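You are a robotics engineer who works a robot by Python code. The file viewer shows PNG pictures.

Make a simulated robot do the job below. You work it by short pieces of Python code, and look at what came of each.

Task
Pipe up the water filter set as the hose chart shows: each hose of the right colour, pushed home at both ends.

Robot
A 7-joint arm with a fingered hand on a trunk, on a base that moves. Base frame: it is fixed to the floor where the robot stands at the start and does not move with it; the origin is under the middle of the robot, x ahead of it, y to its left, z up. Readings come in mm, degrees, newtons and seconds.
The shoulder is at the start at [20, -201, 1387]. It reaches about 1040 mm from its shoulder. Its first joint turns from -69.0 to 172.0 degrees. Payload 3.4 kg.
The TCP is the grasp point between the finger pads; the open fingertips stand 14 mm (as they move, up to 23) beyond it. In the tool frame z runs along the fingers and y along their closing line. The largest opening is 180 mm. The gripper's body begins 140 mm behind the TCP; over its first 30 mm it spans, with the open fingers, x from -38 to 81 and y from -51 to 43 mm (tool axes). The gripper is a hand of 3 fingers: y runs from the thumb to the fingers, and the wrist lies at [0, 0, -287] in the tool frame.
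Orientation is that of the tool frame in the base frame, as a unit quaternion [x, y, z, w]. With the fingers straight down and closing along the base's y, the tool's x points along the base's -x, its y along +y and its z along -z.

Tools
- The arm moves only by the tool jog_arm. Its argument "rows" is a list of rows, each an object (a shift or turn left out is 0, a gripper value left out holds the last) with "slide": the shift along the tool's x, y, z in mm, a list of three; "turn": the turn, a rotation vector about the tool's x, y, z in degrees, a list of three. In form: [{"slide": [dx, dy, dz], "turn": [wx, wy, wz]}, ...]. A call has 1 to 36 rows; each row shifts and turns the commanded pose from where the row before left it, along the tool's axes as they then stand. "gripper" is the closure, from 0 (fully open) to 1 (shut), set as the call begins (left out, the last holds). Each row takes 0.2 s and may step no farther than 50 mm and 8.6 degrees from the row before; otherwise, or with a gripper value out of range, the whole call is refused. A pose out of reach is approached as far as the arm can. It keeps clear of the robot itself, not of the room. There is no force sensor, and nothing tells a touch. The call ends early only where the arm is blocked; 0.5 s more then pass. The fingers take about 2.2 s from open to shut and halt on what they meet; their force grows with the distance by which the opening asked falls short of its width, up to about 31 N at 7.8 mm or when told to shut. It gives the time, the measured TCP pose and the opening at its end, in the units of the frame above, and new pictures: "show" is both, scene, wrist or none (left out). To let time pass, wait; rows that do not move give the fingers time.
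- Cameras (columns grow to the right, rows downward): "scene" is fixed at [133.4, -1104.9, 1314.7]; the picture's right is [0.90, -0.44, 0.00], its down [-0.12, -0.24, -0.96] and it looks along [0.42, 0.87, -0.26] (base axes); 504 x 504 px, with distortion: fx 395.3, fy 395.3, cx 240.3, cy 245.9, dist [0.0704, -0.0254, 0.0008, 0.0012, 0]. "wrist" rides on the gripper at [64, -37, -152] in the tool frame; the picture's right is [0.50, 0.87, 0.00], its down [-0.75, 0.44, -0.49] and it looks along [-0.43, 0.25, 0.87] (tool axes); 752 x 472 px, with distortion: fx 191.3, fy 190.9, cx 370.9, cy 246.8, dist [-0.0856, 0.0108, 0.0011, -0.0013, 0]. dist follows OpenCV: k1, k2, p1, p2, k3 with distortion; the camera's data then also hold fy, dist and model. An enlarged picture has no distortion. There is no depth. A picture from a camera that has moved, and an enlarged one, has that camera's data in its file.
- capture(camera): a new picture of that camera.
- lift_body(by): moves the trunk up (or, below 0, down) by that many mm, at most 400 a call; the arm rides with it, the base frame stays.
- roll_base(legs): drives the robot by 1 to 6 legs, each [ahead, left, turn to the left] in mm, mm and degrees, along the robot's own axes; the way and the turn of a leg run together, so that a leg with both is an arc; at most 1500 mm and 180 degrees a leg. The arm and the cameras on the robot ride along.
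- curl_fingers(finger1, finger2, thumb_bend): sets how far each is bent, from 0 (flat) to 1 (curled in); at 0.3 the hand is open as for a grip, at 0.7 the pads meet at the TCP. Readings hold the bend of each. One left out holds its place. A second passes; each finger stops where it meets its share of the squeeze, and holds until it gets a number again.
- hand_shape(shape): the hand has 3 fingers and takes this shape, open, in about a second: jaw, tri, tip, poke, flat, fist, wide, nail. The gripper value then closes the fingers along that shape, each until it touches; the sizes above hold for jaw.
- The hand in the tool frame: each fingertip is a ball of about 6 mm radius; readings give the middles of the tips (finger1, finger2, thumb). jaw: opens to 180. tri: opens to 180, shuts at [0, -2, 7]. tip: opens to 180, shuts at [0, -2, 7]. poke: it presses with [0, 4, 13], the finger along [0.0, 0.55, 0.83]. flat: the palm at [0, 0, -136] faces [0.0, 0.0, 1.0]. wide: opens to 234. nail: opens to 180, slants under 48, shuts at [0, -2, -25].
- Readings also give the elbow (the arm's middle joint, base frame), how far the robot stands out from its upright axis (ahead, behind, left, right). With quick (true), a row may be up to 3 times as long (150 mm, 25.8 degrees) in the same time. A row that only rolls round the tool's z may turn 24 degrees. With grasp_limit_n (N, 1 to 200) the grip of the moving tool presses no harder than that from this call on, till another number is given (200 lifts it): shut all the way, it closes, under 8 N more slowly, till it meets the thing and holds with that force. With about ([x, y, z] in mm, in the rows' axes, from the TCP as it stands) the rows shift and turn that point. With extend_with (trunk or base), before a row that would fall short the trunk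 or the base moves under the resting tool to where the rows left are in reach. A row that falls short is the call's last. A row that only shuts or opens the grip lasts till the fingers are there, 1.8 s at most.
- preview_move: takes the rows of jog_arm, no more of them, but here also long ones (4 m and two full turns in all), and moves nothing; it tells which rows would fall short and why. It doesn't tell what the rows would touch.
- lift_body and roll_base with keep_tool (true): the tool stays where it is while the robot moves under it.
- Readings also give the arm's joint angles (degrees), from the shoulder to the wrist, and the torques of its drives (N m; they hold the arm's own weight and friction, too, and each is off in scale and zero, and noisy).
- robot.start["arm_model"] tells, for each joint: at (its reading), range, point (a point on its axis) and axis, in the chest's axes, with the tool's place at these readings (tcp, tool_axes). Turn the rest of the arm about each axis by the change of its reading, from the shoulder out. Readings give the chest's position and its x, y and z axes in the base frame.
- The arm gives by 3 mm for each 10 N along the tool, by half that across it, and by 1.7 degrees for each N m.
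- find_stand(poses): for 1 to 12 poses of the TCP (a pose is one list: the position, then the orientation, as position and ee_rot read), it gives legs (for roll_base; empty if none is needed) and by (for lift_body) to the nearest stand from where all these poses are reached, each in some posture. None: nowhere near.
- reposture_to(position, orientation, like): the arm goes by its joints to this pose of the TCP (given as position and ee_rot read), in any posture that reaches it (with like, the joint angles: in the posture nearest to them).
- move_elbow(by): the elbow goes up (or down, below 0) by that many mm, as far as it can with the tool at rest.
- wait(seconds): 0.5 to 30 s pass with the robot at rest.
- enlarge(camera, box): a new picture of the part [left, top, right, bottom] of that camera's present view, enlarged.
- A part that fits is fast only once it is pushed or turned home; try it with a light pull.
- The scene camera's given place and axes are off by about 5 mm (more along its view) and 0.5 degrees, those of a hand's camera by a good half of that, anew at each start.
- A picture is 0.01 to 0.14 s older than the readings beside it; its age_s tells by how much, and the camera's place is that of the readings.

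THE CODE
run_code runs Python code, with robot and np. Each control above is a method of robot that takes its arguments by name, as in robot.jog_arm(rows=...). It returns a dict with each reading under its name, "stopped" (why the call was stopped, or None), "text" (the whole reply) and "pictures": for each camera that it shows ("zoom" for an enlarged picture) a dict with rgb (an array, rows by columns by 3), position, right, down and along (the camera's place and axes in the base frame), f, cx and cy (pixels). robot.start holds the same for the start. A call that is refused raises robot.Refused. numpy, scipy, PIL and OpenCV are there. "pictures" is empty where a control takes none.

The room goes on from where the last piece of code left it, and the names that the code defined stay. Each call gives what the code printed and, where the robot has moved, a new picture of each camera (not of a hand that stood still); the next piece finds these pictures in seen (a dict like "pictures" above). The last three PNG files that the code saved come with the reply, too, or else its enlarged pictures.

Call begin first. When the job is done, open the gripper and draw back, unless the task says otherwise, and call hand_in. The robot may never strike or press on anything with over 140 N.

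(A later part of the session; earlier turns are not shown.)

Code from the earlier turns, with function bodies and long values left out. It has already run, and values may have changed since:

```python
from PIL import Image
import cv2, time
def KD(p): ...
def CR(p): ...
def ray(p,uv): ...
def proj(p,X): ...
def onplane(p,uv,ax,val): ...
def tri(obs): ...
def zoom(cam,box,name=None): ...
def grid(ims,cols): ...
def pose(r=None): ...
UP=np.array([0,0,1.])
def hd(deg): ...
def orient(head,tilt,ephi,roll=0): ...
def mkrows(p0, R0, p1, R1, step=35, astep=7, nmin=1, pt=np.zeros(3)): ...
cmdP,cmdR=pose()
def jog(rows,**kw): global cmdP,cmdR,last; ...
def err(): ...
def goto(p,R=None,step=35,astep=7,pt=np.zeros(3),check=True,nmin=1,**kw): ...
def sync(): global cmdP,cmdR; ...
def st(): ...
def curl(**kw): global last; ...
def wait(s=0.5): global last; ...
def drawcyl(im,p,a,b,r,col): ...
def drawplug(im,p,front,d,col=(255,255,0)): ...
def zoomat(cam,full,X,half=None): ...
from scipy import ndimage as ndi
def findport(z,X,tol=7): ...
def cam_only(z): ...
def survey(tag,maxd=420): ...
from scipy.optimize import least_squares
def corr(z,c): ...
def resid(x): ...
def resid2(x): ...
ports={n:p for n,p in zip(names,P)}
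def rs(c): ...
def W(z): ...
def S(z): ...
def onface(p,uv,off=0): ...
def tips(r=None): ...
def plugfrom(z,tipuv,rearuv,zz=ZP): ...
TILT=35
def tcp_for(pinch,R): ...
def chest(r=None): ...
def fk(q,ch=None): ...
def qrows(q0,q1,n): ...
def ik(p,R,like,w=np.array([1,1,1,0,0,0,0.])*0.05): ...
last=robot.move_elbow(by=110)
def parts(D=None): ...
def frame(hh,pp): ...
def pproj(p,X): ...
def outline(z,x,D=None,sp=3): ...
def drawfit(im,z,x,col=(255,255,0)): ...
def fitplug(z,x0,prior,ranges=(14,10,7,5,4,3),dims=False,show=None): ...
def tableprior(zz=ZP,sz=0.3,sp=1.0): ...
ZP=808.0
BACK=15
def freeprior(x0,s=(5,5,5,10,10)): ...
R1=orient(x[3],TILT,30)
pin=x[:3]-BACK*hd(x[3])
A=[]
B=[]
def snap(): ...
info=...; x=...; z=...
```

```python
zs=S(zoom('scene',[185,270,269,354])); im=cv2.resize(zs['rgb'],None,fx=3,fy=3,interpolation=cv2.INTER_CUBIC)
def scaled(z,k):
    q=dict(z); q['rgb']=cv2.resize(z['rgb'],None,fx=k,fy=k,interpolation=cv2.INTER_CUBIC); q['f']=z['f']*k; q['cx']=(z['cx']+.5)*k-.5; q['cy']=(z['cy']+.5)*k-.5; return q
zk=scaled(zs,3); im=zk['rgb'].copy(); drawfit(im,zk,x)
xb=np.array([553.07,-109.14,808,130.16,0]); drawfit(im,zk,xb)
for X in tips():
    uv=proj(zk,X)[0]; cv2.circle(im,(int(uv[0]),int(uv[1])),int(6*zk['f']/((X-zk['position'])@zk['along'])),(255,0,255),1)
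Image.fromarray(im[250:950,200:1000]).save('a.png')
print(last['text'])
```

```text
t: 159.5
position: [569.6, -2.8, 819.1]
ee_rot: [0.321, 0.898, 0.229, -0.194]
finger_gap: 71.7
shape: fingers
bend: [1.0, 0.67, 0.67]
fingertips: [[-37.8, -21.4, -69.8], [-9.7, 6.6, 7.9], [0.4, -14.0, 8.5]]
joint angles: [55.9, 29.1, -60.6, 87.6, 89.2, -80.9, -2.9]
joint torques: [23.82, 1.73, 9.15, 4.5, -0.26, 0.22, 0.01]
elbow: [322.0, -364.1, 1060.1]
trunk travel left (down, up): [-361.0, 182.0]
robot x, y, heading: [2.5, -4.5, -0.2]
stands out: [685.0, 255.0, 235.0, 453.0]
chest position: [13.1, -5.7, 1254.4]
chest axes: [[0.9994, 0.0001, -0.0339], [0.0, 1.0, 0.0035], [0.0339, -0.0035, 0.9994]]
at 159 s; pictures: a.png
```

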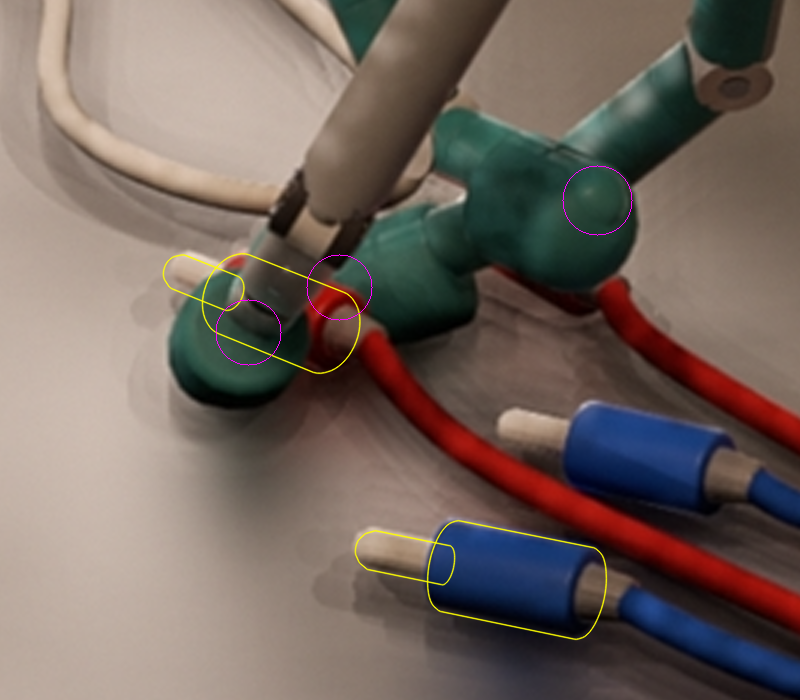

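```python
A=[];B=[]
def rep(tag):
    global x
    z=snap(); x,info=fitplug(z,x,freeprior(x,(5,5,5,10,10)))
    print(tag,last['position'],last['fingertips'][1:],x,info,'\n',(tips()[1:]-x[:3])@frame(x[3],x[4]))
curl(finger2=0.685,thumb_bend=0.685); rep(.685)
goto(cmdP+[0,0,6],check=False,nmin=3); x[2]+=4; rep('up6')
goto(cmdP+[0,0,6],check=False,nmin=3); x[2]+=6; rep('up12')
Image.fromarray(grid(A,2)).save('a.png');Image.fromarray(grid(B,2)).save('b.png')
```

```text
0.685 [569.6, -2.8, 819.1] [[-12.8, 9.1, 9.7], [-0.1, -9.6, 6.9]] [564.35   9.8  811.2  113.48  -2.36] {'n': 76, 'med': 0.96} 
 [[-13.98 -14.07  -4.37]
 [-13.26   8.46  -1.11]]
up6 [568.5, -1.7, 824.1] [[-12.8, 9.1, 9.7], [-0.1, -9.6, 6.9]] [564.71  10.51 819.39 112.67  -1.43] {'n': 78, 'med': 1.07} 
 [[-12.86 -13.08  -7.3 ]
 [-12.4    9.46  -4.06]]
up12 [569.4, -1.0, 831.3] [[-12.8, 9.1, 9.7], [-0.1, -9.6, 6.9]] [566.2   13.6  823.02 106.97   1.57] {'n': 103, 'med': 0.16} 
 [[-13.87 -13.04  -3.03]
 [-15.48   9.44   0.24]]
at 163 s; pictures: scene, wrist, a.png, b.png
```

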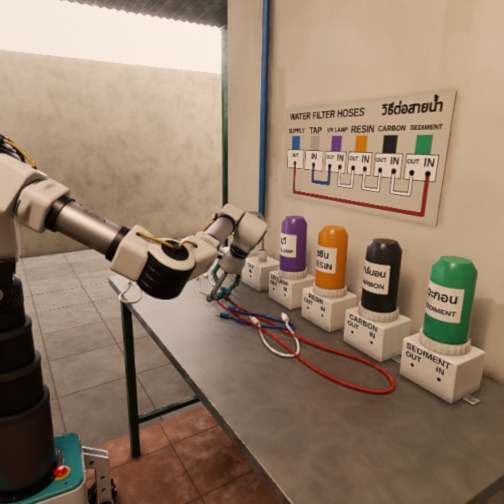

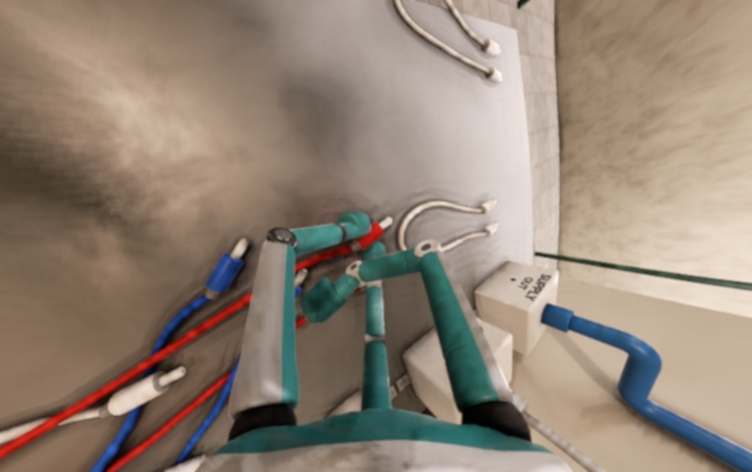

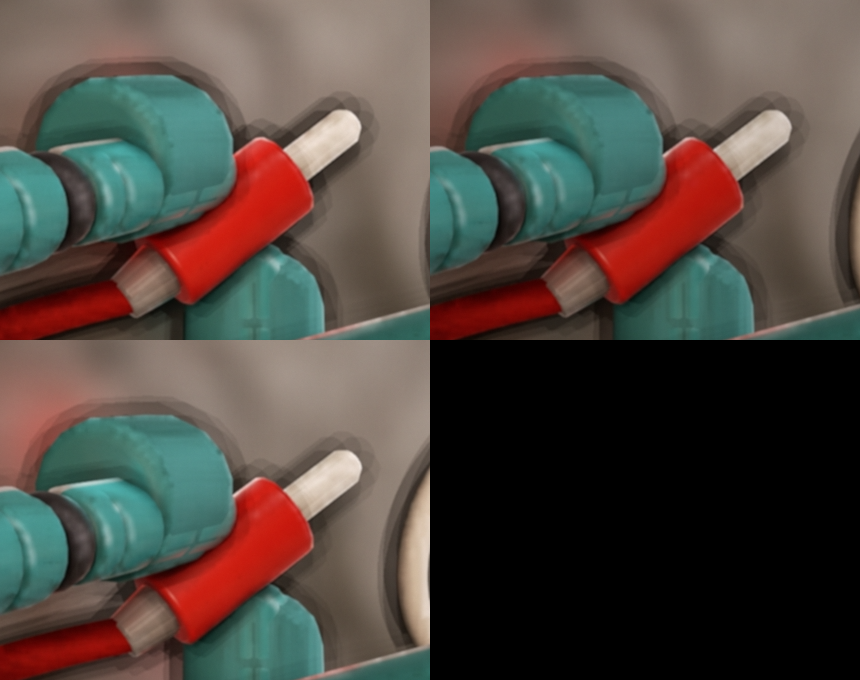

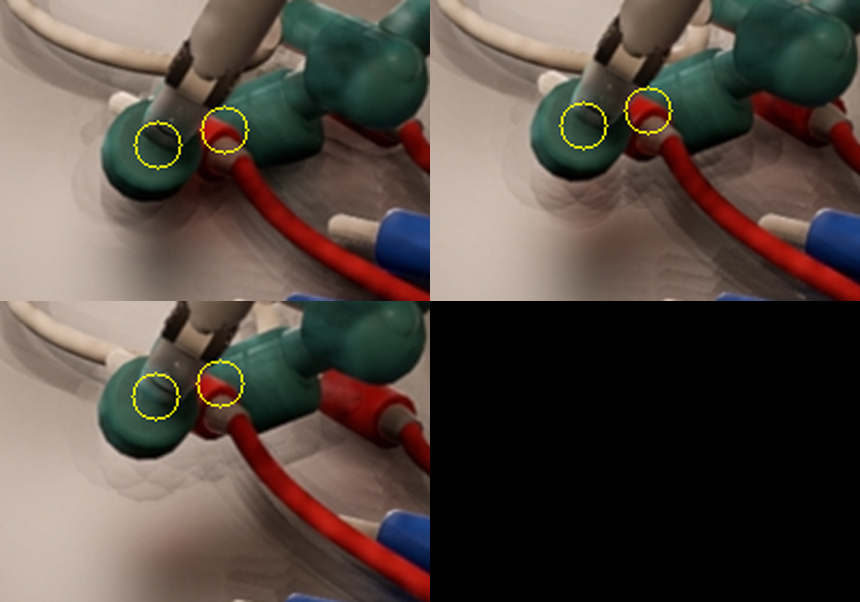

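```python
def plug_in_tool(x):
    P,R=pose(); return R.inv().apply(x[:3]-P),R.inv().apply(frame(x[3],x[4])[:,0])
def plug_pred(PT=None):
    f,d=PT or held; P,R=pose(); d=R.apply(d); return np.r_[P+R.apply(f),np.degrees(np.arctan2(d[1],d[0])),np.degrees(np.arcsin(d[2]))]
def wz(): return W(zoom('wrist',[320,188,445,266]))
def measure(show='a.png',ranges=(16,12,8,5,4,3,3)):
    global held,x,z
    z=wz(); x0=plug_pred(); x,info=fitplug(z,x0,freeprior(x0,(3,3,3,8,8)),ranges=ranges,show=show); held=plug_in_tool(x)
    print('plug',x,info,'tool',held[0],'tilt',np.degrees(np.arcsin(held[1][2])).round(1),'az',np.degrees(np.arctan2(held[1][1],held[1][0])).round(1)); return x
held=plug_in_tool(x); measure()
goto(cmdP+[0,0,45],step=15); measure()
goto([490,-60,885],orient(50,TILT,30),step=20,astep=5); measure()
goto([470,-220,885],orient(5,TILT,30),step=20,astep=5); measure(); st()
```

```text
plug [566.24  13.74 822.85 106.97   1.86] {'n': 107, 'med': 0.12} tool [ 5.27  5.63 15.46] tilt 33.0 az 34.4
plug [566.42  13.87 864.27 107.68   5.  ] {'n': 118, 'med': 0.32} tool [ 4.7   6.38 17.97] tilt 29.7 az 33.5
plug [502.46 -49.73 874.9   50.12  12.49] {'n': 146, 'med': 0.49} tool [ 5.23  6.12 17.76] tilt 22.5 az 30.0
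plug [ 486.29 -219.53  877.35    7.52   23.21] {'n': 143, 'med': 0.46} tool [ 6.04  5.58 16.22] tilt 11.9 az 27.9
t 171.4 pos [470.3, -219.2, 886.0] err [0.3 0.8 1. ] [ 0.08 -0.12  0.3 ] q [-1.0, 18.6, -15.2, 143.9, 7.5, -101.4, 80.6] elb [41.7, -317.4, 887.1]
at 171 s; pictures: scene, wrist, a.png
```

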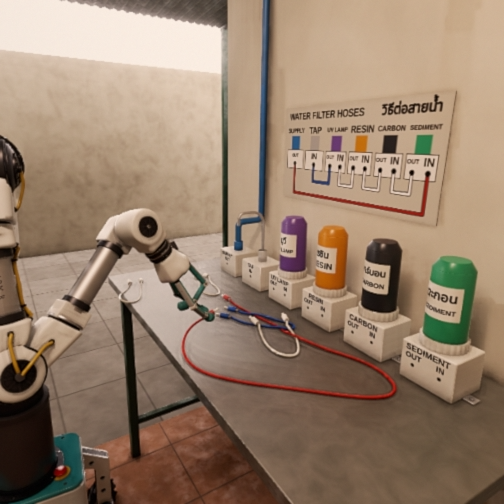

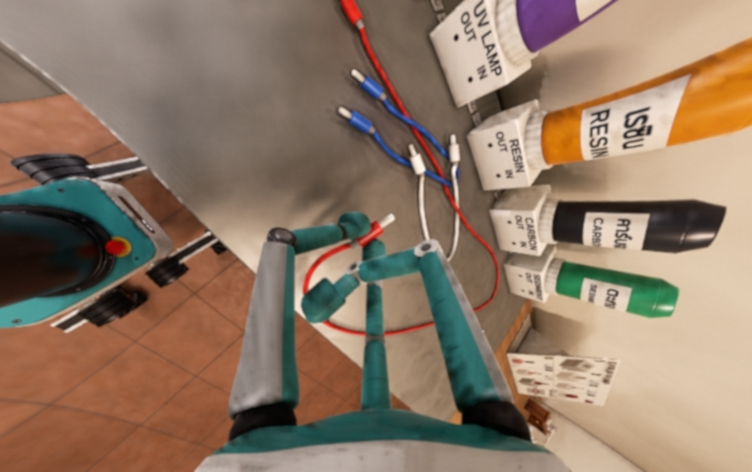

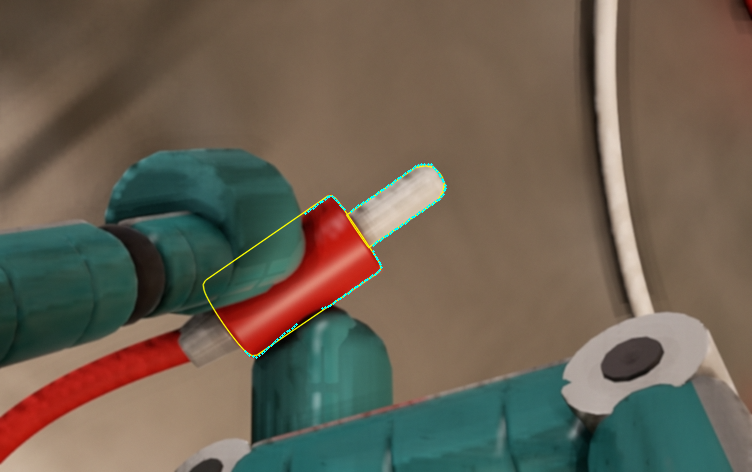

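```python
last=robot.move_elbow(by=200); st()
goto([520,-240,850],step=15); goto([520,-240,823],step=8); measure(); st(); print(tips()[1:,2])
A=[]
for f2,th in [(0.70,None),(0.72,None),(0.76,None)]:
    curl(finger2=f2); wait(0.5); print(f2,last['bend'],last['fingertips'][1:]); measure(None); A.append(z['rgb'][100:440,130:560])
Image.fromarray(grid(A,2)).save('b.png')
```

```text
t 171.9 pos [471.0, -218.9, 885.9] err [1.  1.1 0.9] [-0.06 -0.04  0.26] q [-1.0, 18.6, -15.4, 143.9, 7.3, -101.4, 80.7] elb [42.7, -317.1, 886.5]
plug [ 536.12 -238.52  814.72    6.07   13.27] {'n': 135, 'med': 0.25} tool [ 5.37  3.89 16.57] tilt 21.8 az 29.2
t 174.7 pos [521.2, -239.2, 824.5] err [1.2 0.8 1.5] [-0.06 -0.04  0.26] q [-0.9, 18.5, -12.8, 130.9, 9.0, -88.9, 77.0] elb [44.2, -319.0, 886.5]
[815.4  816.04]
0.7 [1.0, 0.69, 0.68] [[-8.1, 3.1, 9.2], [0.6, -10.9, 6.4]]
plug [ 533.97 -236.39  818.39    7.97    5.89] {'n': 41, 'med': 1.09} tool [ 4.37  2.34 16.41] tilt 29.5 az 27.0
0.72 [1.0, 0.72, 0.68] [[0.5, -0.3, 3.0], [0.5, -10.9, 8.7]]
plug [ 531.37 -240.03  811.98   11.07    5.64] {'n': 30, 'med': 0.75} tool [ 0.67  1.57 15.15] tilt 29.2 az 23.4
0.76 [1.0, 0.76, 0.68] [[8.8, -5.6, -3.6], [-0.1, -11.4, 6.6]]
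plug [ 530.41 -240.24  811.     13.46    6.61] {'n': 23, 'med': 0.34} tool [-0.46  0.93 15.32] tilt 28.0 az 20.8
at 180 s; pictures: scene, wrist, a.png, b.png
```

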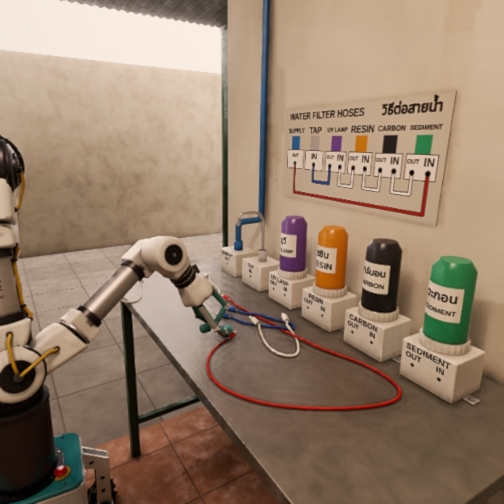

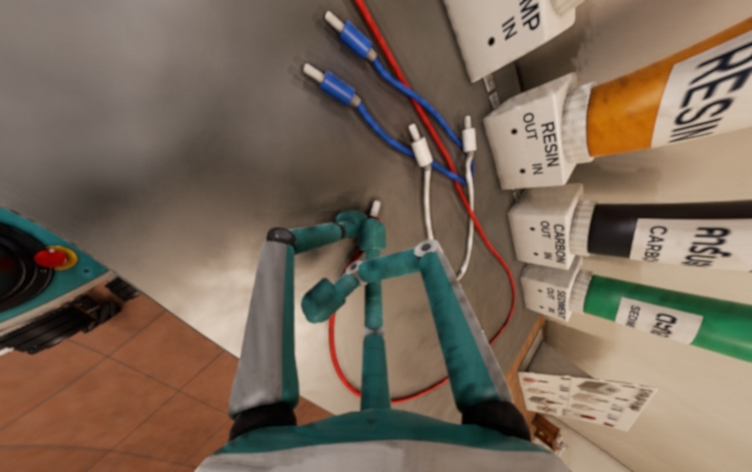

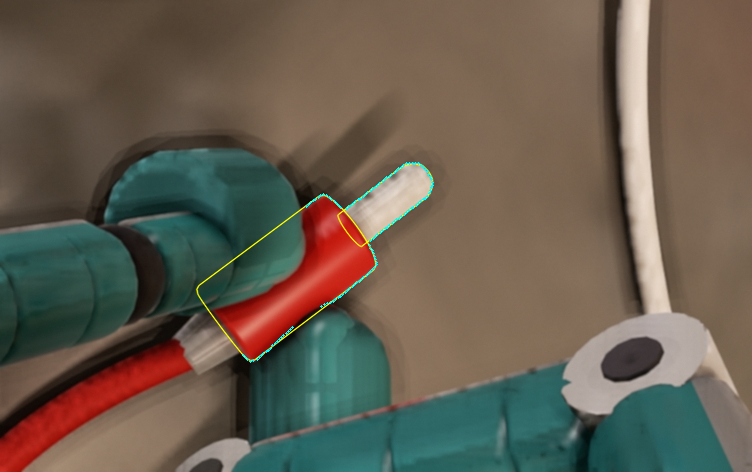

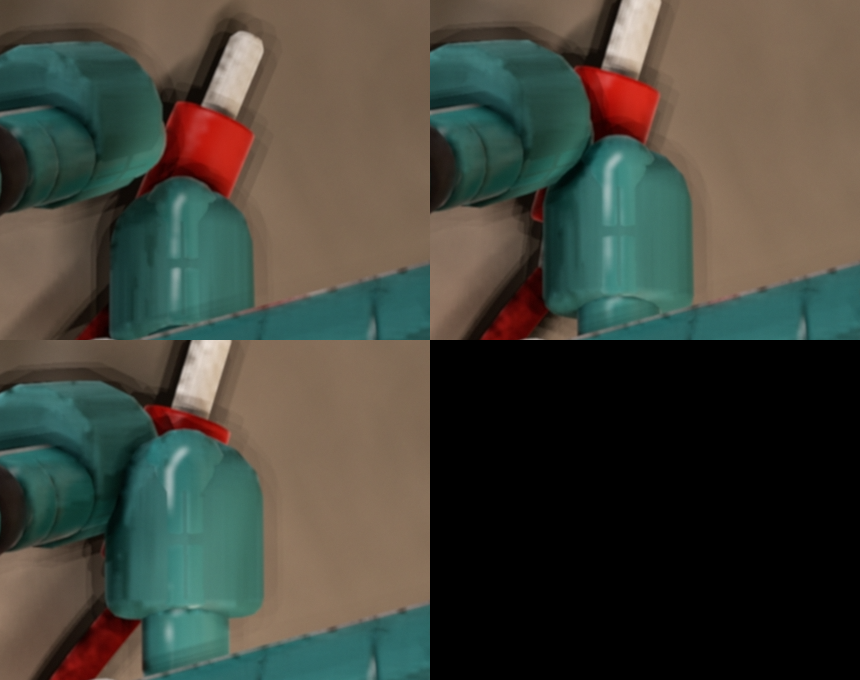

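```python
goto(cmdP+[0,0,25],check=False,step=10)
curl(finger2=0.635,thumb_bend=0.635); wait(0.5)
goto([600,-330,930],orient(35,TILT,30)); st()
last=robot.move_elbow(by=200); st()
sync(); goto([540,-225,860],orient(35,TILT,30)); wait(); st()
z=wz(); Image.fromarray(z['rgb']).save('a.png')
```

```text
t 183.8 pos [600.0, -329.9, 930.4] err [0.  0.1 0.4] [-0.   -0.24  0.37] q [19.7, 35.4, 2.2, 116.9, 54.5, -95.9, 46.3] elb [154.8, -426.5, 965.0]
t 185.7 pos [600.7, -329.8, 930.5] err [0.7 0.2 0.5] [-0.03 -0.11  0.22] q [37.7, 73.4, -42.4, 118.3, 72.9, -56.9, 64.2] elb [124.0, -561.7, 1163.2]
t 187.6 pos [541.0, -223.9, 860.3] err [1.  1.1 0.3] [-0.03 -0.11  0.22] q [28.1, 68.0, -49.1, 130.0, 47.9, -54.9, 83.8] elb [122.4, -548.4, 1111.7]
at 188 s; pictures: scene, wrist, a.png
```

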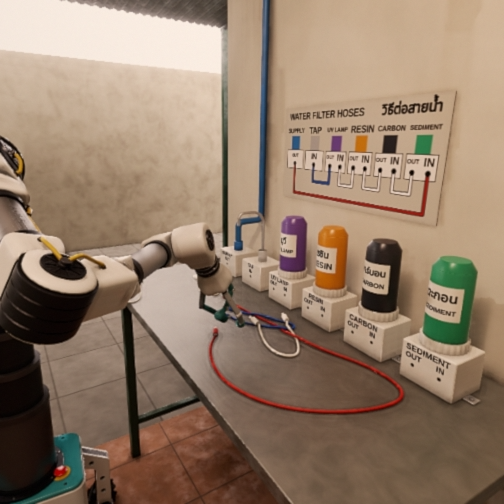

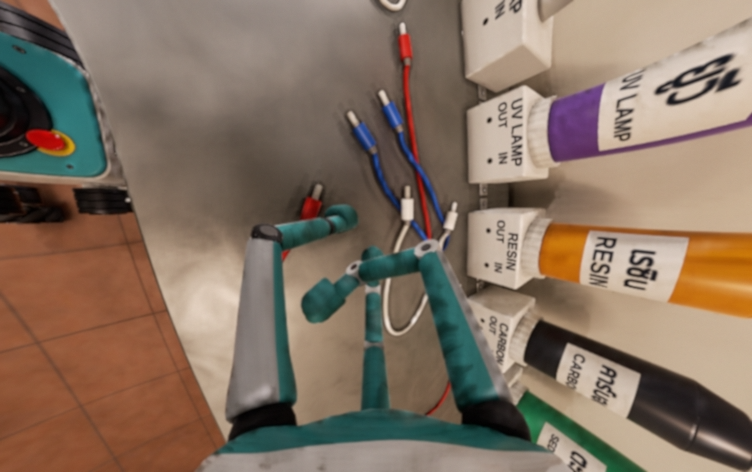

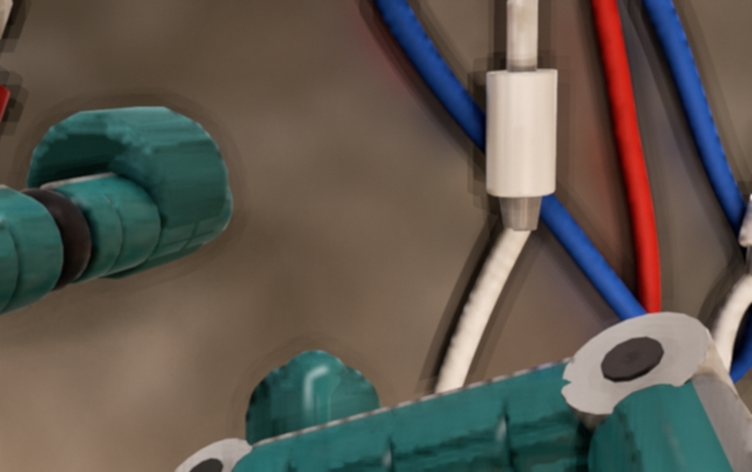

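```python
def locate(tipuv,rearuv,full=None,zz=None,show=None,sp=1.0,sz=0.3):
    zz=zz or ZP; full=full or robot.capture(camera='wrist')['pictures']['wrist']; F=W(full)
    a=onplane(F,tipuv,2,zz);b=onplane(F,rearuv,2,zz);d=(a-b)/np.linalg.norm(a-b); c=(a+b)/2
    x0=np.r_[c+d*5,np.degrees(np.arctan2(d[1],d[0])),0]
    z=W(zoomat('wrist',F,c)); x,info=fitplug(z,x0,tableprior(zz,sz,sp),show=show); print('located',x,info); return x
def look(x,show=None,sz=0.3,sp=1.0,ranges=(14,10,7,5,4,3)):
    full=W(robot.capture(camera='wrist')['pictures']['wrist']); z=W(zoomat('wrist',full,x[:3]))
    x,info=fitplug(z,x,lambda y:np.array([(y[2]-x[2])/sz,(y[4]-x[4])/sp]),show=show,ranges=ranges); print('look',x,info); return x
def approach(x,tilt=None,back=None,dz=0.6,hover=45,opn=0.635,**kw):
    tilt=tilt or TILT; back=back or BACK
    def tgt(x,up):
        R=orient(x[3],tilt+x[4],30); return tcp_for(x[:3]-back*frame(x[3],x[4])[:,0]+[0,0,up],R),R
    sync(); goto(*tgt(x,hover)); curl(finger2=opn,thumb_bend=opn)
    sync(); goto(*tgt(x,14),step=15); wait(); x=look(x,'a.png',**kw)
    sync(); goto(*tgt(x,dz),check=False,nmin=4); wait(); x=look(x,'a.png',**kw)
    print('tips in plug frame',((tips()[1:]-x[:3])@frame(x[3],x[4])).tolist()); st(); return x
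x=locate((319,183),(309,216),show='b.png')
x=approach(x,tilt=32)
held=plug_in_tool(x)
last=robot.jog_arm(rows=[{}],grasp_limit_n=6)
A=[]
for bb in [0.66,0.675,0.685]:
    curl(finger2=bb,thumb_bend=bb); print(bb,last['bend'],last['fingertips'][1:]); measure(None); A.append(z['rgb'][100:440,130:560])
Image.fromarray(grid(A,2)).save('b.png')
```

```text
located [ 505.38 -186.96  808.08   68.06   -0.22] {'n': 141, 'med': 0.42}
look [ 504.25 -187.01  808.07   68.15    0.07] {'n': 151, 'med': 0.22}
look [ 504.25 -186.75  808.04   68.47    0.47] {'n': 177, 'med': 0.24}
tips in plug frame [[-16.36183389368101, -20.585025448135546, 2.163580387893258], [-16.516656794042852, 17.363123377374333, 1.2286843581256752]]
t 193.0 pos [501.7, -197.1, 821.4] err [1.95 1.16 2.33] [-0.26 -0.29  0.01] q [34.8, 66.3, -52.8, 122.9, 74.8, -56.9, 38.2] elb [143.9, -543.5, 1115.3]
0.66 [1.0, 0.66, 0.66] [[-13.3, 8.2, 7.2], [-0.5, -16.2, 6.8]]
plug [ 504.19 -187.94  807.39   62.74  -12.4 ] {'n': 112, 'med': 0.32} tool [ 1.17 -0.71 17.01] tilt 44.1 az 37.5
0.675 [1.0, 0.67, 0.67] [[-12.4, 7.7, 8.3], [-0.1, -13.2, 7.6]]
plug [ 503.28 -189.29  809.49   68.45   -0.35] {'n': 129, 'med': 0.4} tool [ 1.07 -1.14 14.47] tilt 32.2 az 29.9
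0.685 [1.0, 0.67, 0.68] [[-9.6, 7.6, 6.7], [0.4, -13.5, 8.4]]
plug [ 503.23 -188.44  809.49   69.55   -0.02] {'n': 120, 'med': 0.29} tool [ 1.8  -1.03 14.89] tilt 31.8 az 28.6
at 196 s; pictures: scene, wrist, a.png, b.png
```

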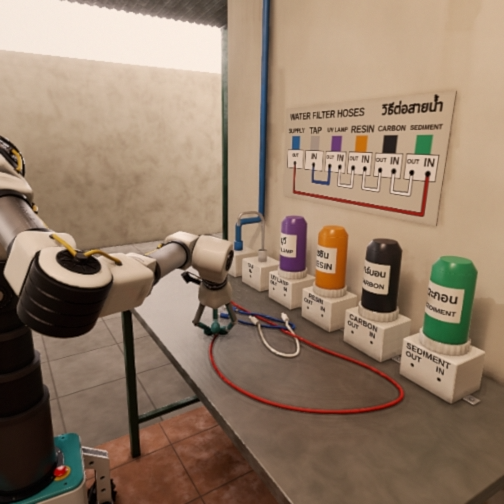

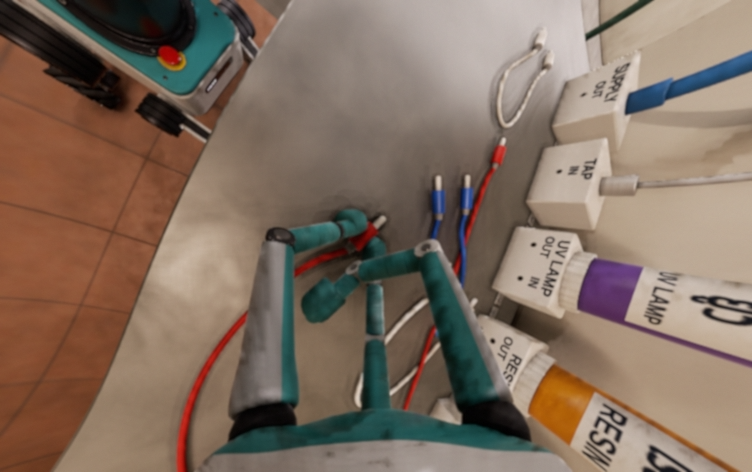

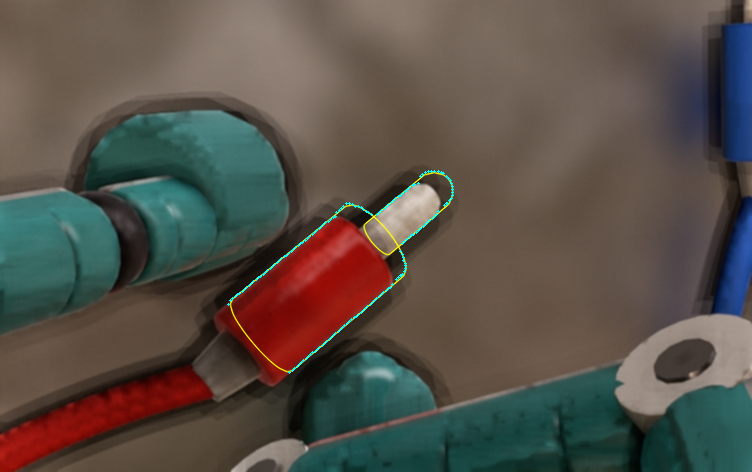

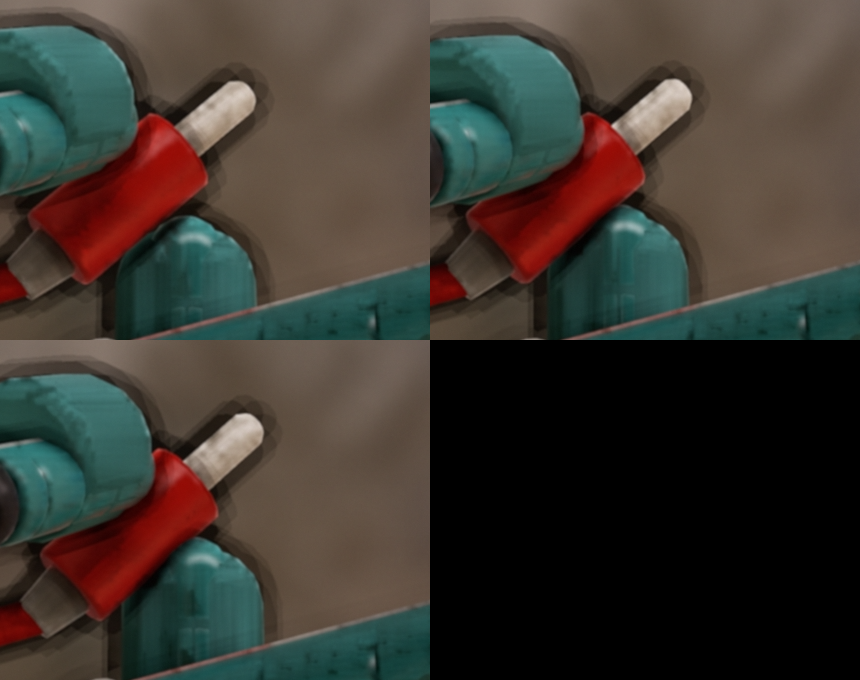

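```python
COL='red'
def likeness(img,k):
    r_,g_,b_=[img[...,i] for i in range(3)]
    if k==1 or COL=='white': return (r_+g_+b_)/3
    if COL=='red': return 200*(r_-(g_+b_)/2)/(r_+g_+b_+40)
    return 200*(b_-r_)/(r_+g_+b_+40)
def fitplug(z,x0,prior,ranges=(20,14,10,7,5,4,3),show=None,fixed=None):
    img=cv2.GaussianBlur(z['rgb'].astype(np.float32),(0,0),1.0); x=np.array(x0,float)
    r_,g_,b_=[img[...,i] for i in range(3)]
    green=ndi.binary_dilation((g_>r_*1.2+4)&(b_<g_*1.15),iterations=4)
    LK=[likeness(img,0),likeness(img,1)]; H,Wd=green.shape; PS=parts(); AL=np.vstack(PS[:2]); E=[]
    for rg in ranges:
        Sx,_=outline(z,x); E=[]; ts=np.arange(-rg-1,rg+1.01,0.5)
        for k,a,b,t,u,n in Sx:
            if not(2<u[0]<Wd-3 and 2<u[1]<H-3) or green[int(u[1]),int(u[0])]: continue
            q=u+ts[:,None]*n; tv=np.array([-n[1],n[0]])
            pr=sum(ndi.map_coordinates(LK[k],[(q+o*tv)[:,1],(q+o*tv)[:,0]],order=1,mode='nearest') for o in (-1.5,0,1.5))/3
            g=(pr[:-4]-pr[4:])/2; tt=ts[2:-2]
            g=g*~green[np.clip(q[2:-2,1].astype(int),0,H-1),np.clip(q[2:-2,0].astype(int),0,Wd-1)]
            j=np.argmax(g*np.exp(-0.5*(tt/(1.2*rg))**2))
            if g[j]<2 or j in(0,len(g)-1): continue
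            den=g[j-1]-2*g[j]+g[j+1]; dt=np.clip(0.25*(g[j-1]-g[j+1])/den,-.5,.5) if den<0 else 0
            E.append((k,a,b,t,u+(tt[j]+dt)*n,n,min(1,g[j]/8)))
        if len(E)<15: print('few edges'); return x,dict(n=len(E),med=9)
        K=np.array([e[0] for e in E]);A=np.array([e[1] for e in E]);B=np.array([e[2] for e in E]);T=np.array([e[3] for e in E])[:,None]
        Q=np.array([e[4] for e in E]);N=np.array([e[5] for e in E]);Wt=np.array([e[6] for e in E])
        off=np.where(K==0,0,len(PS[0])); L=AL[A+off]*(1-T)+AL[B+off]*T; sc=max(1.5,rg/3)
        def f(y): return Wt*((pproj(z,y[:3]+L@frame(y[3],y[4]).T)-Q)*N).sum(1)
        def g(y):
            r=f(y); r=np.sign(r)*np.sqrt(2*np.log1p((r/sc)**2/2))*sc
            return np.r_[r*0.35,prior(y)]
        x=least_squares(g,x).x
    info=dict(n=len(E),of=len(Sx),med=round(float(np.median(abs(f(x)))),2))
    if show:
        im=z['rgb'].copy(); drawfit(im,z,x)
        for q in Q: cv2.circle(im,(int(round(q[0])),int(round(q[1]))),1,(0,255,255),-1)
        Image.fromarray(im).save(show)
    return x,info
def limit(n):
    global last
    last=robot.jog_arm(rows=[{}],grasp_limit_n=n)
A=[]
goto(cmdP+[0,0,2.5],check=False)
for lim,bb in [(6,0.70),(6,0.73),(9,0.73),(12,0.73)]:
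    limit(lim); curl(finger2=bb,thumb_bend=bb); wait(0.5); print(lim,bb,last['bend'],last['fingertips'][1:]); measure(None); A.append(z['rgb'][100:440,130:560])
    ft=np.array(last['fingertips'])
    if np.linalg.norm(ft[1]-ft[2])<18: break
Image.fromarray(grid(A,2)).save('b.png')
```

```text
6 0.7 [1.0, 0.66, 0.69] [[-13.3, 6.6, 9.4], [-0.5, -9.6, 8.6]]
plug [ 503.77 -188.55  811.86   61.04    0.76] {'n': 123, 'of': 190, 'med': 0.42} tool [ 0.42 -0.6  15.62] tilt 30.8 az 38.5
6 0.73 [1.0, 0.65, 0.7] [[-12.4, 10.7, 10.4], [0.0, -6.0, 8.4]]
plug [ 506.7  -187.97  812.8    62.96    1.89] {'n': 121, 'of': 188, 'med': 0.39} tool [ 0.89  2.5  15.74] tilt 29.8 az 36.2
9 0.73 [1.0, 0.68, 0.73] [[-10.9, 2.9, 8.7], [-0.1, 2.4, 4.6]]
few edges
plug [ 506.71 -187.95  812.82   62.82    2.03] {'n': 0, 'med': 9} tool [ 0.89  2.5  15.74] tilt 29.8 az 36.2
at 202 s; pictures: scene, wrist, b.png
```

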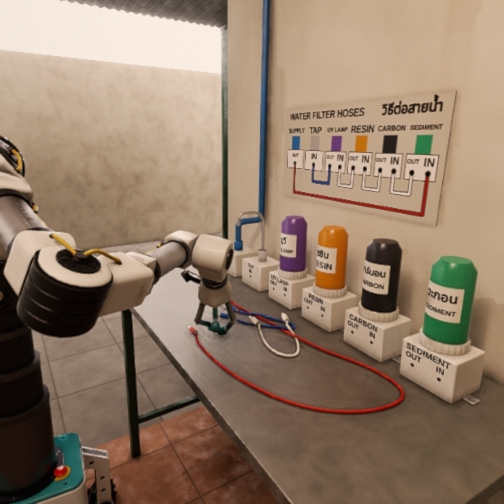

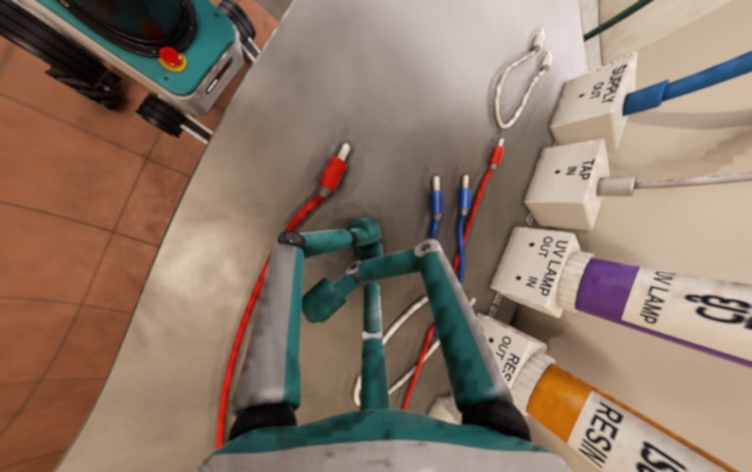

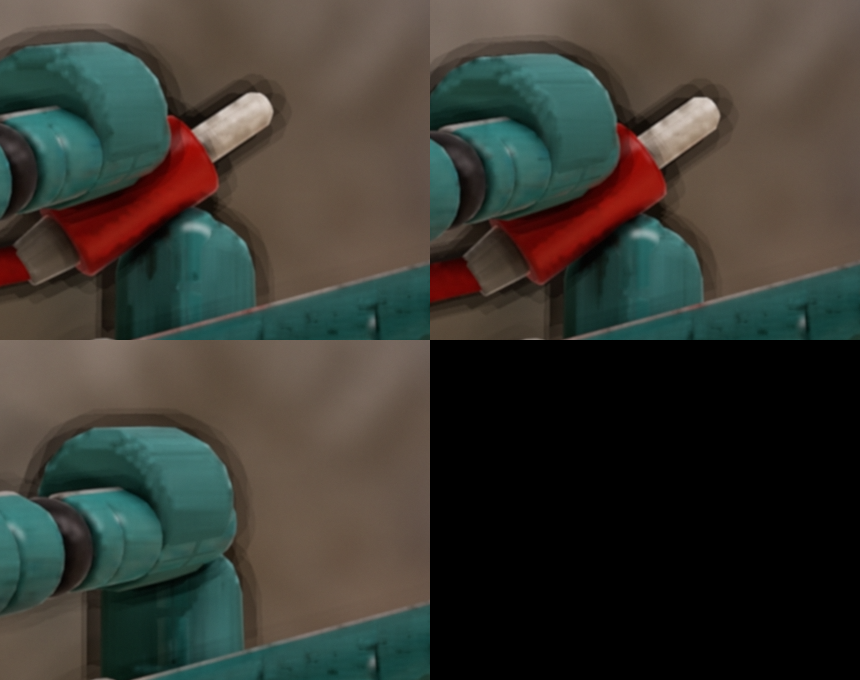

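```python
goto(cmdP+[0,0,90]); 
curl(finger2=0.3,thumb_bend=0.3); wait(1.5)
curl(finger1=0.3); wait(2.0); print(last['bend'])
curl(thumb_bend=0.0); wait(1.0); print('thumb flat',last['fingertips'])
curl(thumb_bend=1.0); wait(2.5); print(last['bend'])
curl(finger1=0.665,finger2=0.665); wait(1.0); print(last['bend'],last['fingertips'])
goto([520,-120,900],orient(68,25,90)); st()
z=W(zoom('wrist',[310,180,460,290])); P,R=pose()
ft=np.array(last['fingertips']); mid=(ft[0]+ft[1])/2
im=z['rgb'].copy()
for e,a,L,col in [(90,15,18,(255,255,0)),(90,25,18,(255,0,255)),(90,35,18,(255,255,255))]:
    d=R.apply(np.cos(np.radians(a))*hd(e)+np.sin(np.radians(a))*UP); f=P+R.apply(mid)+L*d
    drawfit(im,z,np.r_[f,np.degrees(np.arctan2(d[1],d[0])),np.degrees(np.arcsin(d[2]))],col)
Image.fromarray(im).save('a.png')
```

```text
[0.72, 0.3, 0.3]
thumb flat [[41.1, 23.9, 2.3], [-82.0, 48.5, 7.1], [0.2, -138.1, -13.9]]
[0.34, 0.3, 0.7]
[0.63, 0.6, 0.89] [[18.7, 10.9, 9.7], [-23.9, 12.6, 11.5], [0.0, 47.4, -26.0]]
t 220.8 pos [521.4, -118.9, 901.0] err [1.4 1.1 1. ] [-0.35 -0.27  0.08] q [52.0, 54.2, -57.9, 126.3, 72.4, -76.7, -4.5] elb [231.9, -493.0, 1109.4]
at 221 s; pictures: scene, wrist, a.png
```

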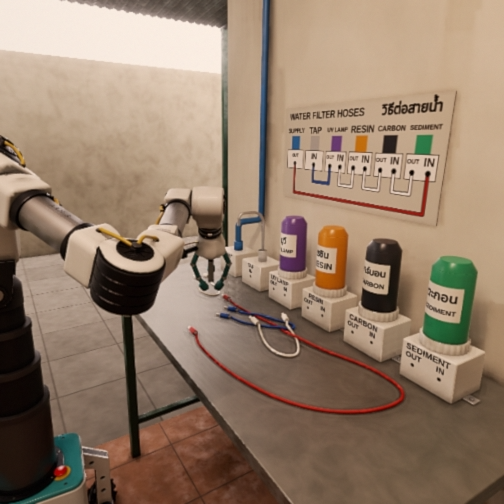

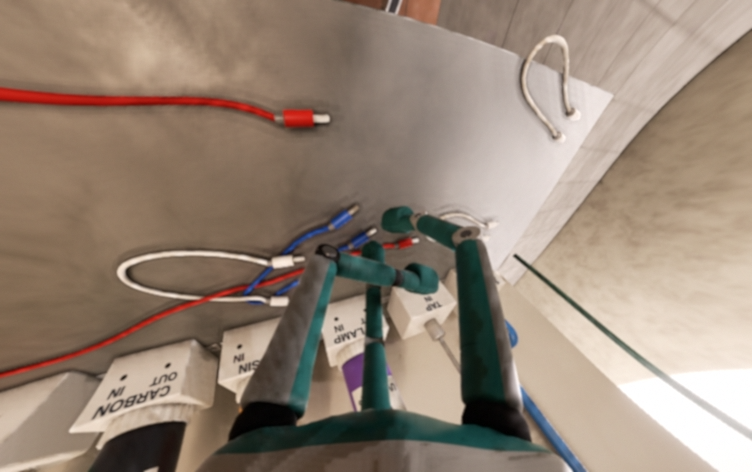

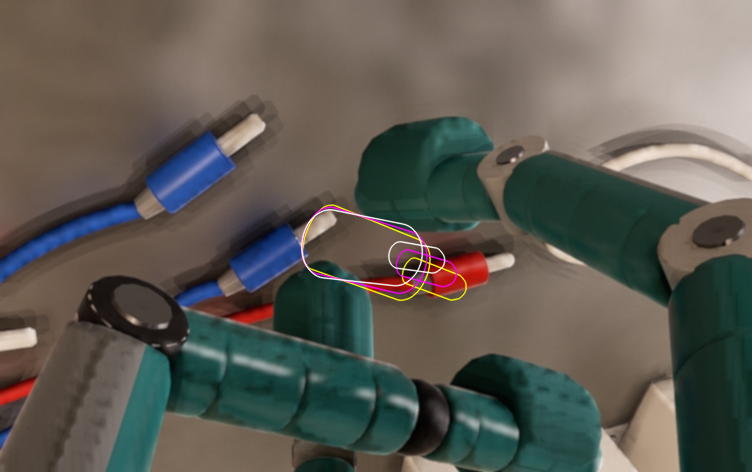

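```python
limit(200)
curl(finger1=0.5,finger2=0.5); wait(0.5); curl(thumb_bend=1.0); wait(1.0); print(last['bend'])
curl(finger1=0.665,finger2=0.665); wait(1.0); print(last['bend'],last['fingertips'])
z=W(zoom('wrist',[310,180,460,290])); P,R=pose()
ft=np.array(last['fingertips']); mid=(ft[0]+ft[1])/2
im=z['rgb'].copy()
for e,a,L,col in [(90,15,18,(255,255,0)),(90,25,18,(255,0,255)),(90,35,18,(255,255,255))]:
    d=R.apply(np.cos(np.radians(a))*hd(e)+np.sin(np.radians(a))*UP); f=P+R.apply(mid)+L*d
    drawfit(im,z,np.r_[f,np.degrees(np.arctan2(d[1],d[0])),np.degrees(np.arcsin(d[2]))],col)
Image.fromarray(im).save('a.png')
```

```text
[0.5, 0.5, 1.0]
[0.66, 0.66, 1.0] [[14.1, 8.5, 7.8], [-14.2, 7.8, 6.6], [0.3, 53.4, -39.2]]
at 226 s; pictures: scene, wrist, a.png
```

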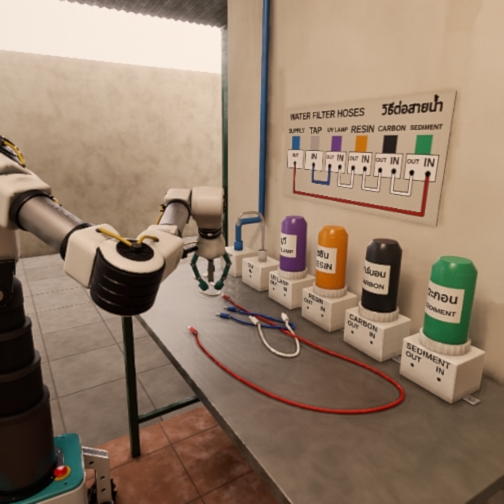

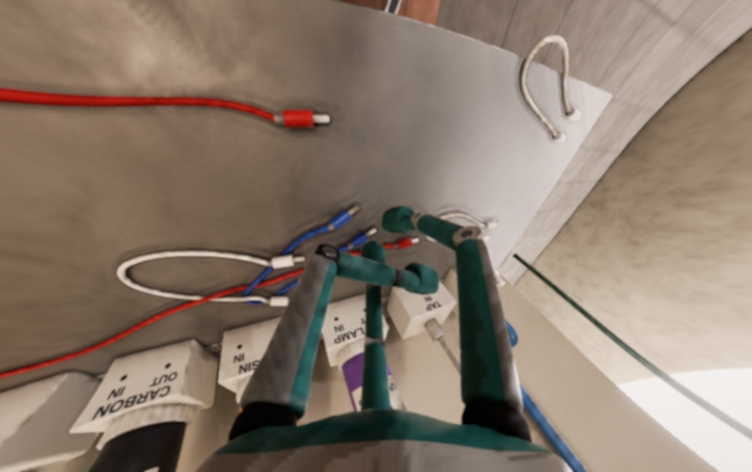

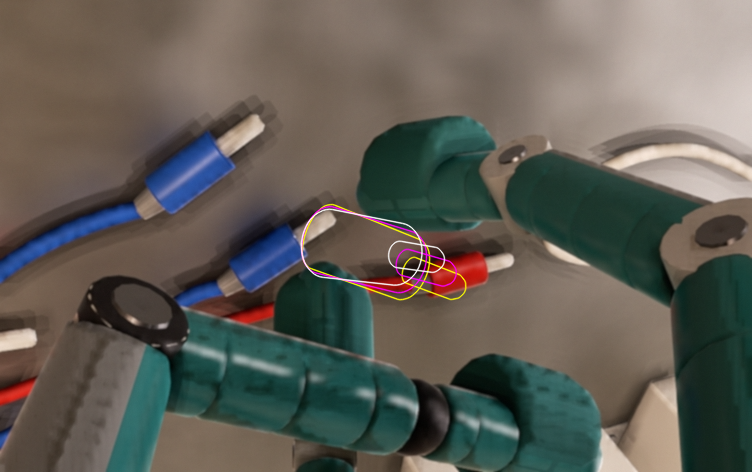

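```python
sync(); goto([490,30,850]); goto([490,30,826],step=10); wait()
for zc in np.arange(820,800,-1.5):
    goto([490,30,zc],check=False); wait(0.5)
    T=tips(); print(zc,last['position'],T[:2,2],last['fingertips'][:2],last['joint torques'][:4])
    ft=np.array(last['fingertips'])
    if last['position'][2]-zc>3.5 or abs(ft[0,0]-ft[1,0]-28.3)>5: break
zs=S(zoomat('scene',S(robot.capture(camera='scene')['pictures']['scene']),tips()[:2].mean(0)))
zk=scaled(zs,2); im=zk['rgb'].copy()
for X in tips():
    uv=proj(zk,X)[0]; cv2.circle(im,(int(uv[0]),int(uv[1])),int(6*zk['f']/((X-zk['position'])@zk['along'])),(255,0,255),1)
Image.fromarray(im[200:800,200:800]).save('a.png')
goto(cmdP+[0,0,40],check=False)
```

```text
820.0 [489.7, 29.2, 821.0] [817.44 818.35] [[14.1, 8.5, 7.8], [-14.2, 7.8, 6.6]] [17.51, 2.69, 8.55, 4.99]
818.5 [489.5, 30.3, 819.2] [815.64 816.55] [[14.1, 8.5, 7.8], [-14.2, 7.8, 6.6]] [17.54, 2.06, 8.57, 4.92]
817.0 [489.1, 29.6, 817.8] [814.24 815.15] [[14.1, 8.5, 7.8], [-14.2, 7.8, 6.6]] [17.55, 2.42, 8.55, 4.96]
815.5 [489.3, 30.1, 815.1] [811.54 812.45] [[14.1, 8.5, 7.8], [-14.2, 7.8, 6.6]] [17.55, 2.25, 8.56, 5.02]
814.0 [489.6, 29.8, 815.2] [811.64 812.55] [[14.1, 8.5, 7.8], [-14.2, 7.8, 6.6]] [17.71, 2.48, 8.6, 5.05]
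812.5 [489.8, 31.2, 812.6] [809.04 809.95] [[14.1, 8.5, 7.8], [-14.2, 7.8, 6.6]] [17.52, 2.17, 8.6, 5.03]
811.0 [489.4, 30.2, 812.4] [808.84 809.75] [[14.1, 8.5, 7.8], [-14.2, 7.8, 6.6]] [17.66, 2.48, 8.52, 5.06]
809.5 [489.2, 30.1, 812.8] [809.2  808.02] [[12.7, 8.1, 7.7], [-12.2, 6.5, 8.4]] [15.72, 3.19, 6.82, 3.91]
808.0 [489.9, 29.8, 811.1] [808.35 808.72] [[12.6, 9.3, 7.4], [-13.1, 8.4, 6.6]] [15.21, 2.19, 6.45, 3.86]
806.5 [489.6, 28.9, 809.1] [808.82 807.81] [[15.3, 7.8, 3.9], [-17.9, 9.4, 5.9]] [14.88, 2.96, 6.12, 3.72]
805.0 [490.6, 30.7, 809.1] [807.61 807.62] [[10.9, 10.0, 6.3], [-1.1, 8.6, 5.7]] [13.09, 2.83, 4.78, 3.53]
at 243 s; pictures: scene, wrist, a.png
```

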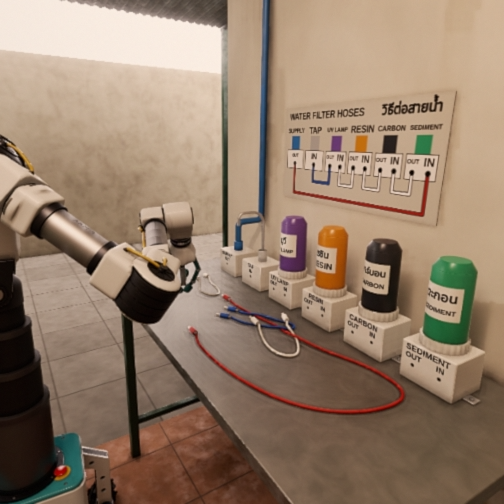

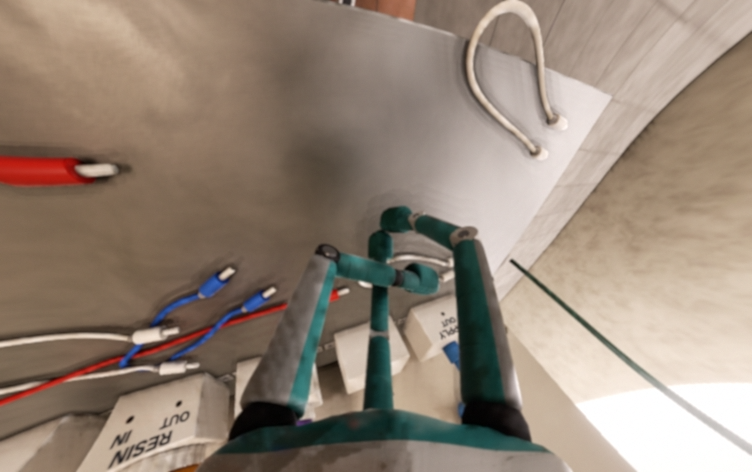

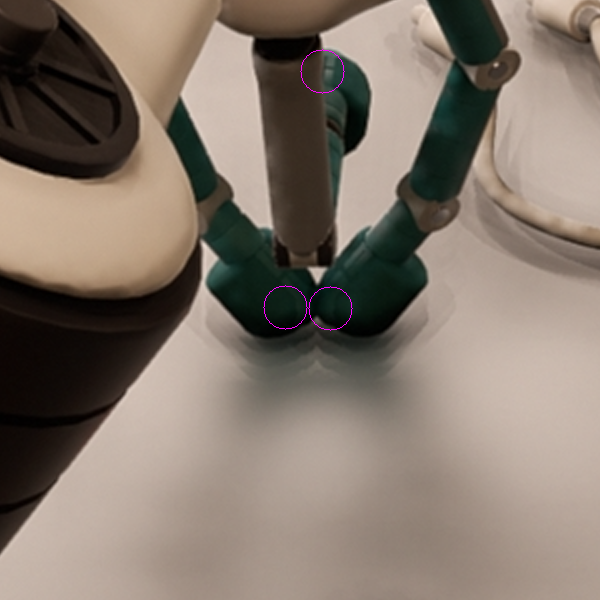

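```python
sync(); goto([520,-100,930],orient(68,35,30))
curl(finger1=0.3,finger2=0.3); wait(1.0); curl(thumb_bend=0.3); wait(1.5)
curl(finger1=1.0); wait(1.5); curl(finger2=0.635,thumb_bend=0.635); wait(0.5); print(last['bend'],last['fingertips'])
last=robot.roll_base(legs=[[50,-230,0]]); sync(); print(last['text'])
```

```text
[1.0, 0.63, 0.63] [[-38.3, -22.4, -69.2], [-19.8, 11.4, 7.8], [0.2, -21.9, 7.6]]
t: 257.4
position: [569.0, -338.6, 929.8]
ee_rot: [0.625, 0.72, 0.286, -0.099]
finger_gap: 71.2
shape: fingers
bend: [1.0, 0.63, 0.63]
fingertips: [[-38.3, -22.4, -69.2], [-19.8, 11.4, 7.8], [0.2, -21.9, 7.6]]
joint angles: [40.8, 53.9, -44.3, 129.1, 73.0, -72.9, 52.2]
joint torques: [16.07, 7.43, 8.87, 4.02, -0.66, 0.52, -0.03]
elbow: [252.0, -733.8, 1078.8]
trunk travel left (down, up): [-361.0, 182.0]
robot x, y, heading: [48.5, -233.3, -0.1]
stands out: [557.0, 274.0, 253.0, 592.0]
chest position: [61.7, -244.9, 1253.1]
chest axes: [[0.9995, 0.0004, -0.0331], [-0.0001, 0.9999, 0.0105], [0.0331, -0.0105, 0.9994]]
at 257 s; pictures: scene, wrist
```

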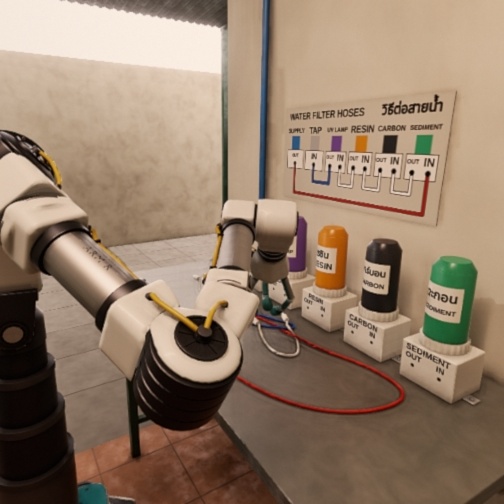

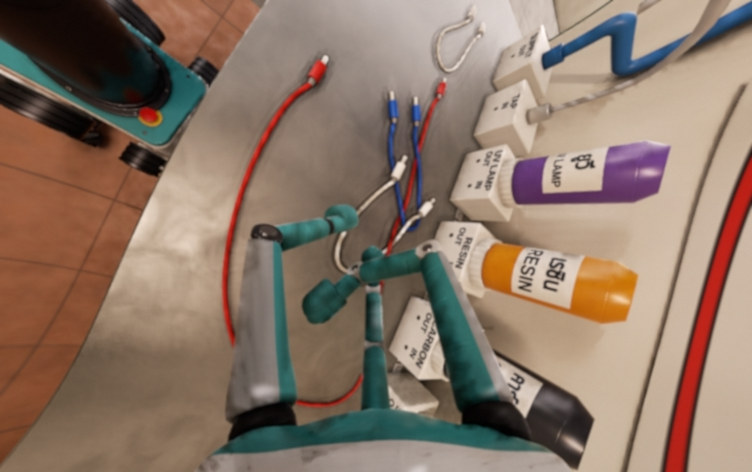

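```python
def checkports(lst):
    F=W(robot.capture(camera='wrist')['pictures']['wrist']); out={}
    for n in lst:
        z=W(zoomat('wrist',F,ports[n])); c=findport(z,ports[n])
        if c is not None: out[n]=onface(z,c)-ports[n]
    print(out); return out
checkports(['uvo','uvi','cao','cai'])
x=locate((326,55),(313,81),show='b.png')
x=approach(x,tilt=40,back=16,dz=0.5)
held=plug_in_tool(x)
```

```text
{'uvo': array([ 0.03, -0.33,  0.01]), 'uvi': array([ 0.02, -0.25, -0.14]), 'cao': array([ 0.08, -0.86, -0.9 ]), 'cai': array([ 0.11, -1.16, -1.08])}
located [ 444.77 -155.95  807.93   95.29    0.47] {'n': 116, 'of': 116, 'med': 0.55}
look [ 445.44 -156.09  807.94   95.82    1.1 ] {'n': 171, 'of': 171, 'med': 0.46}
look [ 444.43 -154.56  808.01   96.38    1.76] {'n': 179, 'of': 179, 'med': 0.34}
tips in plug frame [[-18.569585577873628, -19.67415283292661, 0.9913603955363949], [-17.536966044319968, 17.351117869952294, -0.010151600128597223]]
t 263.6 pos [447.7, -169.0, 820.0] err [0.75 1.8  1.12] [ 0.16  0.05 -0.25] q [33.3, 39.4, -58.8, 126.6, 66.8, -66.8, 32.2] elb [257.0, -654.6, 994.1]
at 264 s; pictures: scene, wrist, b.png, a.png
```

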